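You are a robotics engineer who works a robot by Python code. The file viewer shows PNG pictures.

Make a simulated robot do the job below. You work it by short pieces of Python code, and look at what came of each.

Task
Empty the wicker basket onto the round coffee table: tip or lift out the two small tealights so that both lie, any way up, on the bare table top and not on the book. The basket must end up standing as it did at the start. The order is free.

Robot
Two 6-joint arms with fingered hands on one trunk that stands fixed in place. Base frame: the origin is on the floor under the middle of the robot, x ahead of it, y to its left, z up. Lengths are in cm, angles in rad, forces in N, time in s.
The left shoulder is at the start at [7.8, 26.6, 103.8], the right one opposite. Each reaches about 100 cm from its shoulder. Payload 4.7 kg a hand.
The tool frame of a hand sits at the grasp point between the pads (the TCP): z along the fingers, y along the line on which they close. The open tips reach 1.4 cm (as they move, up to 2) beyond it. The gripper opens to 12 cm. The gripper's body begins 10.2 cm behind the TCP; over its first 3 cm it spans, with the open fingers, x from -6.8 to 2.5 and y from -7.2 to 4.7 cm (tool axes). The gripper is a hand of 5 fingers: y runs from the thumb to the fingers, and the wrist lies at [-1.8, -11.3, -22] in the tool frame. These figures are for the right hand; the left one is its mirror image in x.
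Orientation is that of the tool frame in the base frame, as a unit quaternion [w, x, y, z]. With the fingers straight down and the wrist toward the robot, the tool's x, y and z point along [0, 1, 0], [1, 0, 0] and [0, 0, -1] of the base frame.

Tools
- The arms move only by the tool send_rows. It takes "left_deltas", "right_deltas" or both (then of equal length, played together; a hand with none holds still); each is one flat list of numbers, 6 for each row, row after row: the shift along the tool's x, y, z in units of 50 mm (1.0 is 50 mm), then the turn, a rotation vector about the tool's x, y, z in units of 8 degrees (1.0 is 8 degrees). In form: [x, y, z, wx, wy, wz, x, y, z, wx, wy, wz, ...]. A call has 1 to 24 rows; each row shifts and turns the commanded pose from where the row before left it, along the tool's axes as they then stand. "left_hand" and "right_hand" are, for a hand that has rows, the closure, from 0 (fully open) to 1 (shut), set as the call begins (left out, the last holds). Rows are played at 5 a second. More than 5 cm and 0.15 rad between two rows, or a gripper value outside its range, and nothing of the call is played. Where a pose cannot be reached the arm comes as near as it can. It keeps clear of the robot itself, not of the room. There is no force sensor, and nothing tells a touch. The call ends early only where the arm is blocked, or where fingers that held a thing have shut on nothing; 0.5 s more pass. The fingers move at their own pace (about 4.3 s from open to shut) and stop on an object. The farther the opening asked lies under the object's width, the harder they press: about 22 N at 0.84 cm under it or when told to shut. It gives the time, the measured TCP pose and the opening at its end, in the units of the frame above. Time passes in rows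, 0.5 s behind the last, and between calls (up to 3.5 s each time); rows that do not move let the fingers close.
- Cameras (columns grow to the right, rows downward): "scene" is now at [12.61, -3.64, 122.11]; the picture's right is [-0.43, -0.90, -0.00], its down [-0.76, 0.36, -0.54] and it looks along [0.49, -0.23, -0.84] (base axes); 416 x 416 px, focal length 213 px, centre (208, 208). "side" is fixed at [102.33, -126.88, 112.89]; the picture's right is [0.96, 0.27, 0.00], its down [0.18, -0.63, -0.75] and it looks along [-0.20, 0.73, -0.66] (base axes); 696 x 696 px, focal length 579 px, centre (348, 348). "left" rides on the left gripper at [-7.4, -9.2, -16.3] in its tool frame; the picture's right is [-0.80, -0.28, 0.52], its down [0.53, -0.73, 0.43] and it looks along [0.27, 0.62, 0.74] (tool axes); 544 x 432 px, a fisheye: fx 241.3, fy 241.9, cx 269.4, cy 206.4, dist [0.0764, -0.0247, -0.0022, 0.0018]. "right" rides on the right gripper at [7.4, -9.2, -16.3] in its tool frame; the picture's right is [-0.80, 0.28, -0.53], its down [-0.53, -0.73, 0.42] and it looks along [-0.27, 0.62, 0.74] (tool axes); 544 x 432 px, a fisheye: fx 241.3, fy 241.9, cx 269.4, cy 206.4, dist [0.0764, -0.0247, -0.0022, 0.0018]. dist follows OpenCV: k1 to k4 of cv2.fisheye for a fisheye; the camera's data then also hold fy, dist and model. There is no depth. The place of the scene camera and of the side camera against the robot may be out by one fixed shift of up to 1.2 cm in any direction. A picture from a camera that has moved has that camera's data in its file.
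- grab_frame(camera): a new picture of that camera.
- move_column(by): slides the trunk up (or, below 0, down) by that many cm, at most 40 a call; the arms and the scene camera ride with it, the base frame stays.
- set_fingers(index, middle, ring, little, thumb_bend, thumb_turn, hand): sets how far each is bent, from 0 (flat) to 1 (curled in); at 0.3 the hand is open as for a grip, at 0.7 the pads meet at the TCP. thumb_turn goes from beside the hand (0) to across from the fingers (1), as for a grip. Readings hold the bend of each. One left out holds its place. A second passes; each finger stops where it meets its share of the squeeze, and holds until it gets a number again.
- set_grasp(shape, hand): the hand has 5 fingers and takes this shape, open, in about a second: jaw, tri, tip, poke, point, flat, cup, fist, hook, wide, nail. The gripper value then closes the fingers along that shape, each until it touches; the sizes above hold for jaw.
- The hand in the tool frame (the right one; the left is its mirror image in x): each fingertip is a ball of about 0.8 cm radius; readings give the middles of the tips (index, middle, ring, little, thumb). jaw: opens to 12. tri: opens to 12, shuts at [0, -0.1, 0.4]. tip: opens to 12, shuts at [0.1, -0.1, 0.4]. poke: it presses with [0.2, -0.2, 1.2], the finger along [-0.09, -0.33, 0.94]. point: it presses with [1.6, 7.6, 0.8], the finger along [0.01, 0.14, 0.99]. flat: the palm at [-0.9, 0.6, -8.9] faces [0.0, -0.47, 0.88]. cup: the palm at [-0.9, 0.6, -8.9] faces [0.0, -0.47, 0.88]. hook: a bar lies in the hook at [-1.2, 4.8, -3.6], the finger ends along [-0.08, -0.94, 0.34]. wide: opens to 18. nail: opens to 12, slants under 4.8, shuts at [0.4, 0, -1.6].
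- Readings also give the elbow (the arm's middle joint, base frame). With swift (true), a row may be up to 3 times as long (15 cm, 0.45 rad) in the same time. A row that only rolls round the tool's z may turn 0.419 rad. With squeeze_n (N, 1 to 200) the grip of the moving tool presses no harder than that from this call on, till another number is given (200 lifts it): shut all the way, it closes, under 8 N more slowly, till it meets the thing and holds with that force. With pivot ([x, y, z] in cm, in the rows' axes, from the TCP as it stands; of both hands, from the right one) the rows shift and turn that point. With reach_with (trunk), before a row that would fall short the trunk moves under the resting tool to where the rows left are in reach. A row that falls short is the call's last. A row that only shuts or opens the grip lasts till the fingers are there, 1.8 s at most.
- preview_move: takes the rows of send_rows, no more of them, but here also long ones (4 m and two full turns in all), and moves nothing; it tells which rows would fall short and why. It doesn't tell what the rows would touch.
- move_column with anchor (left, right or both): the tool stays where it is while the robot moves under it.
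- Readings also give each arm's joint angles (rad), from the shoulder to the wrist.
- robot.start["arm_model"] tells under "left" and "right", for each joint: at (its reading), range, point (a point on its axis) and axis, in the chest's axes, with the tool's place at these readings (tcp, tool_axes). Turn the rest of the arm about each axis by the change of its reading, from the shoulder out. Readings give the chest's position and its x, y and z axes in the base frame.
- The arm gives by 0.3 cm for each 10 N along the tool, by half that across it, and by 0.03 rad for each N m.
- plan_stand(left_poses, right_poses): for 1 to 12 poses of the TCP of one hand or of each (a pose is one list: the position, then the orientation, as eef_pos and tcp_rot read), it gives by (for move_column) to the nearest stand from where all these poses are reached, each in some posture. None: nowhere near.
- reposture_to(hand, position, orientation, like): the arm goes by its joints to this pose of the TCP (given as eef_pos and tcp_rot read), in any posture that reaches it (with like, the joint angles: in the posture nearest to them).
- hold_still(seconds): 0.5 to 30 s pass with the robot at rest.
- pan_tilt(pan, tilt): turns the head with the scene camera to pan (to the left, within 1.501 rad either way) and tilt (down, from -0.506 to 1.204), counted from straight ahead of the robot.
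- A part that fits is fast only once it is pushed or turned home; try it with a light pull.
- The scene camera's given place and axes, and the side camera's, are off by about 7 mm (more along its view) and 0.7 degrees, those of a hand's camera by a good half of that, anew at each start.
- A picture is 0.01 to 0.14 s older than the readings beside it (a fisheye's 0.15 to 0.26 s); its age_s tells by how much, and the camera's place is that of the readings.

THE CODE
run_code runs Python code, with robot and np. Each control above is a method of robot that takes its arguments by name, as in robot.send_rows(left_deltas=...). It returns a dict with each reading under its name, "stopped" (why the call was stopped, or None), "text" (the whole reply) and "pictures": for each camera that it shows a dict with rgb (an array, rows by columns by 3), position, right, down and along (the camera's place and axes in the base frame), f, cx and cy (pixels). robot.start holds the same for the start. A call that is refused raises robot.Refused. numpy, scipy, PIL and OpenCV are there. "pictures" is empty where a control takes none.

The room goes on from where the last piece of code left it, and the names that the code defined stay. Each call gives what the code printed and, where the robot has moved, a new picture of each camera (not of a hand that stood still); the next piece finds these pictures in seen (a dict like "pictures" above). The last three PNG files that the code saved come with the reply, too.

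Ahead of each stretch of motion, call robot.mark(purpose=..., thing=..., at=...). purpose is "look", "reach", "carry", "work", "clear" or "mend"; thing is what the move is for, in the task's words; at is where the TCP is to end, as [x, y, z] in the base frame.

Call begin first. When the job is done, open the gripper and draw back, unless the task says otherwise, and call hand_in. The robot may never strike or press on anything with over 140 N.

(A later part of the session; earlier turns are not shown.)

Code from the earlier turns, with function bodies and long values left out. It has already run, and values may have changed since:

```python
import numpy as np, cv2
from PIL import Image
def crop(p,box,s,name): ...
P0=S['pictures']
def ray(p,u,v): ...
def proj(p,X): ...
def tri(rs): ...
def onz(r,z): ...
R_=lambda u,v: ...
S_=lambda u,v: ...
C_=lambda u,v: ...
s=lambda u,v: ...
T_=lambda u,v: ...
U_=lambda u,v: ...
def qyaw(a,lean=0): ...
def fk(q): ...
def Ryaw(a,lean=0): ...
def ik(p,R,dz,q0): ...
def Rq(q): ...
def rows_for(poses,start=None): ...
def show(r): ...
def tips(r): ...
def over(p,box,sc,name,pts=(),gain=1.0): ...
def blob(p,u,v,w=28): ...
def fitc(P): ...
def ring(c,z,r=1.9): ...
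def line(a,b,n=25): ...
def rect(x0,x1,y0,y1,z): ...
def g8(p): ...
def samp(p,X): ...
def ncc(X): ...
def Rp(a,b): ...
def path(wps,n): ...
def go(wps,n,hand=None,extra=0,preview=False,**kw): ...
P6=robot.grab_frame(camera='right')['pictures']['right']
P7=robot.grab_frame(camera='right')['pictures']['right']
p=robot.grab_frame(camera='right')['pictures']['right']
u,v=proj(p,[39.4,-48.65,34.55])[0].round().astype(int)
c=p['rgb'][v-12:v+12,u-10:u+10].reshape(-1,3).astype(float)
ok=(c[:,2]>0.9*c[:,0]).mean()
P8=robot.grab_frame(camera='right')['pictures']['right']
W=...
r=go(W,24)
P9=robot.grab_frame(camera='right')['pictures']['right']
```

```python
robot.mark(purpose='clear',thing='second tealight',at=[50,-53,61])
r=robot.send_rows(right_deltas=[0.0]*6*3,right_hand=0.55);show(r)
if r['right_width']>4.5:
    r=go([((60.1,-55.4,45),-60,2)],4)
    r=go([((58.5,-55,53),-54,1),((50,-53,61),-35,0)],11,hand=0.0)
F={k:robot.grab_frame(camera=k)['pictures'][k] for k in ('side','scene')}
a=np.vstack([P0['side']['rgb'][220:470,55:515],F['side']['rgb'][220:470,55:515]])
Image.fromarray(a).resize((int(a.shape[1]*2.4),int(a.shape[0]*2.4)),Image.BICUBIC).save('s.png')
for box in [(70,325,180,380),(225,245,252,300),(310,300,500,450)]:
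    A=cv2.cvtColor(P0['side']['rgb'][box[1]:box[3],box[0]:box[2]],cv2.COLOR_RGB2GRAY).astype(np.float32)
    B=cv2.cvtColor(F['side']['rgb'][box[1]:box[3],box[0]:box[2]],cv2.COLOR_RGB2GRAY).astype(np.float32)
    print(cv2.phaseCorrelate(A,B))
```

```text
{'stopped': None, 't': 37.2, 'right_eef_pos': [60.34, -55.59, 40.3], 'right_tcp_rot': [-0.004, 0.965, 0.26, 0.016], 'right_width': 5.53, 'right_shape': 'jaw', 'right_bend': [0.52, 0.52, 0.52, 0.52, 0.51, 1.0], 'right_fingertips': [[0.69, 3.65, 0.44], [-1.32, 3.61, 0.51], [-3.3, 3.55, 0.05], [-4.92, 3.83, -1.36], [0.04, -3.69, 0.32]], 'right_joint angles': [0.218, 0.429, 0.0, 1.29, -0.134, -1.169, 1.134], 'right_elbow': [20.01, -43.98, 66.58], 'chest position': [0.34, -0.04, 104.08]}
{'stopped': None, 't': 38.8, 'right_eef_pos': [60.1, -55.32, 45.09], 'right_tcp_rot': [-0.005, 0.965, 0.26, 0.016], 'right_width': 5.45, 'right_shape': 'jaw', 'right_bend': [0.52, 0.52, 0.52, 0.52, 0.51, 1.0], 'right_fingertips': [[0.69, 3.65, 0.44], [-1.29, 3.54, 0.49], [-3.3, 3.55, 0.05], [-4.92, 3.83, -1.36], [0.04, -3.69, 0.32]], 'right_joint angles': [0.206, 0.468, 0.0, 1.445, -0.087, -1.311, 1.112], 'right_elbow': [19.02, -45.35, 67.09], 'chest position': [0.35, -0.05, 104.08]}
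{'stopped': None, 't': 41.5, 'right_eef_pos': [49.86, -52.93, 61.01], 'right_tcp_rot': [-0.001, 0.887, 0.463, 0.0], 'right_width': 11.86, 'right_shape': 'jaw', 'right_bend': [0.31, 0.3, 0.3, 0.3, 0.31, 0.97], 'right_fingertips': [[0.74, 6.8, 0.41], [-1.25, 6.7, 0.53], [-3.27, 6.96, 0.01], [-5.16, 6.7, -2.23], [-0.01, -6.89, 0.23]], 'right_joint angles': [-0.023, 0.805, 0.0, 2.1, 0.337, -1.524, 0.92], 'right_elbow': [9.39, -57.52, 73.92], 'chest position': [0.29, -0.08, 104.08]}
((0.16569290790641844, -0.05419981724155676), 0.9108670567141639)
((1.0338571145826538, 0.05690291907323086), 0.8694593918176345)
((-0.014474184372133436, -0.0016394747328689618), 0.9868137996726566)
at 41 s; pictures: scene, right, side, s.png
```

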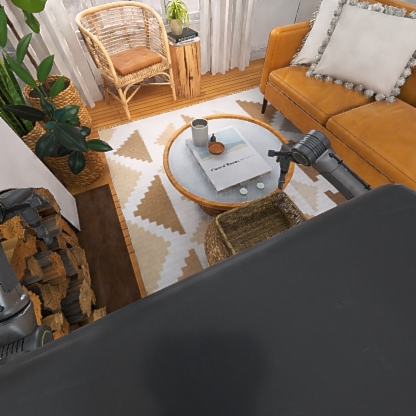

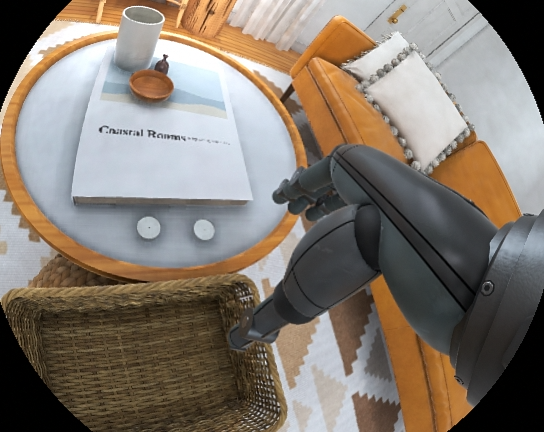

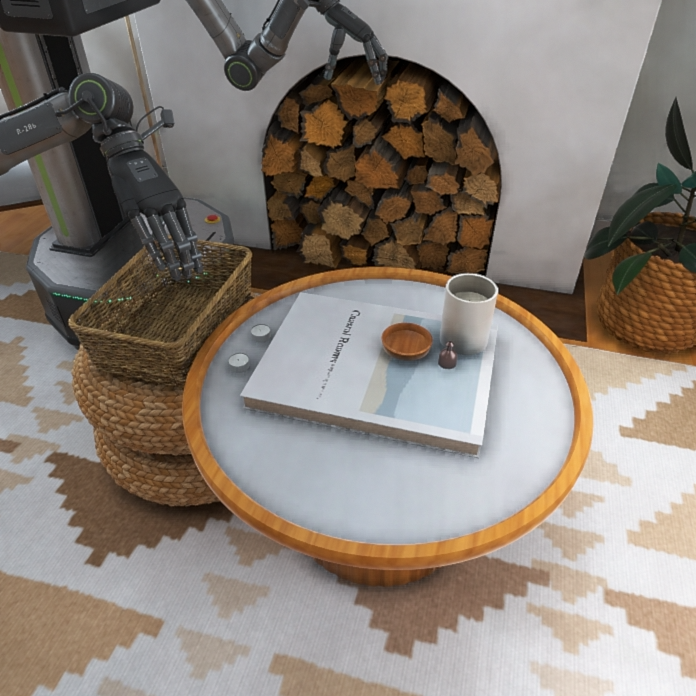

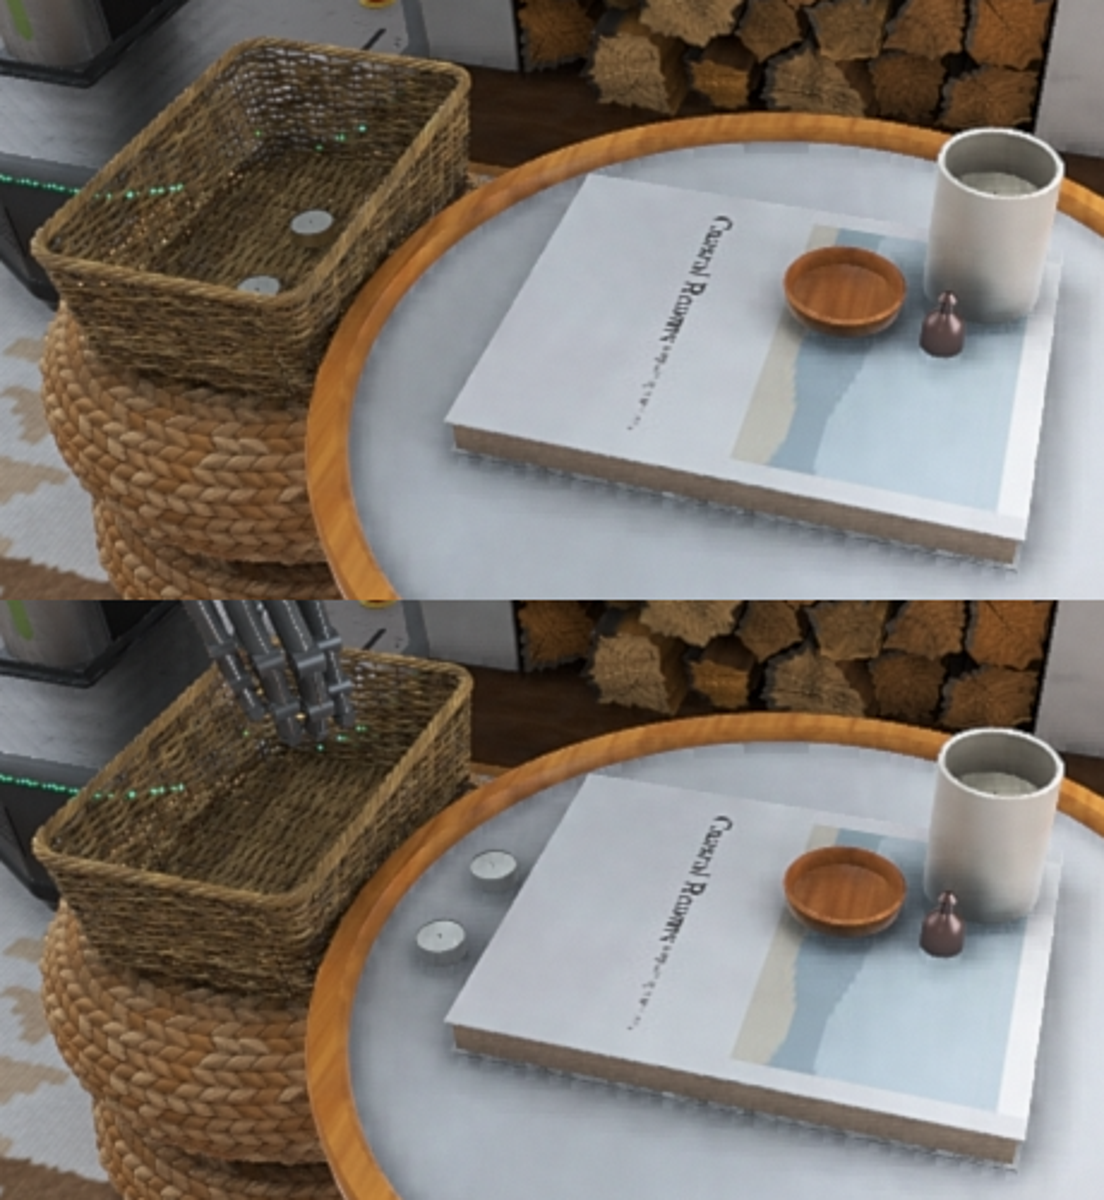

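Request:
hand_in()

```text
Handed in.
```

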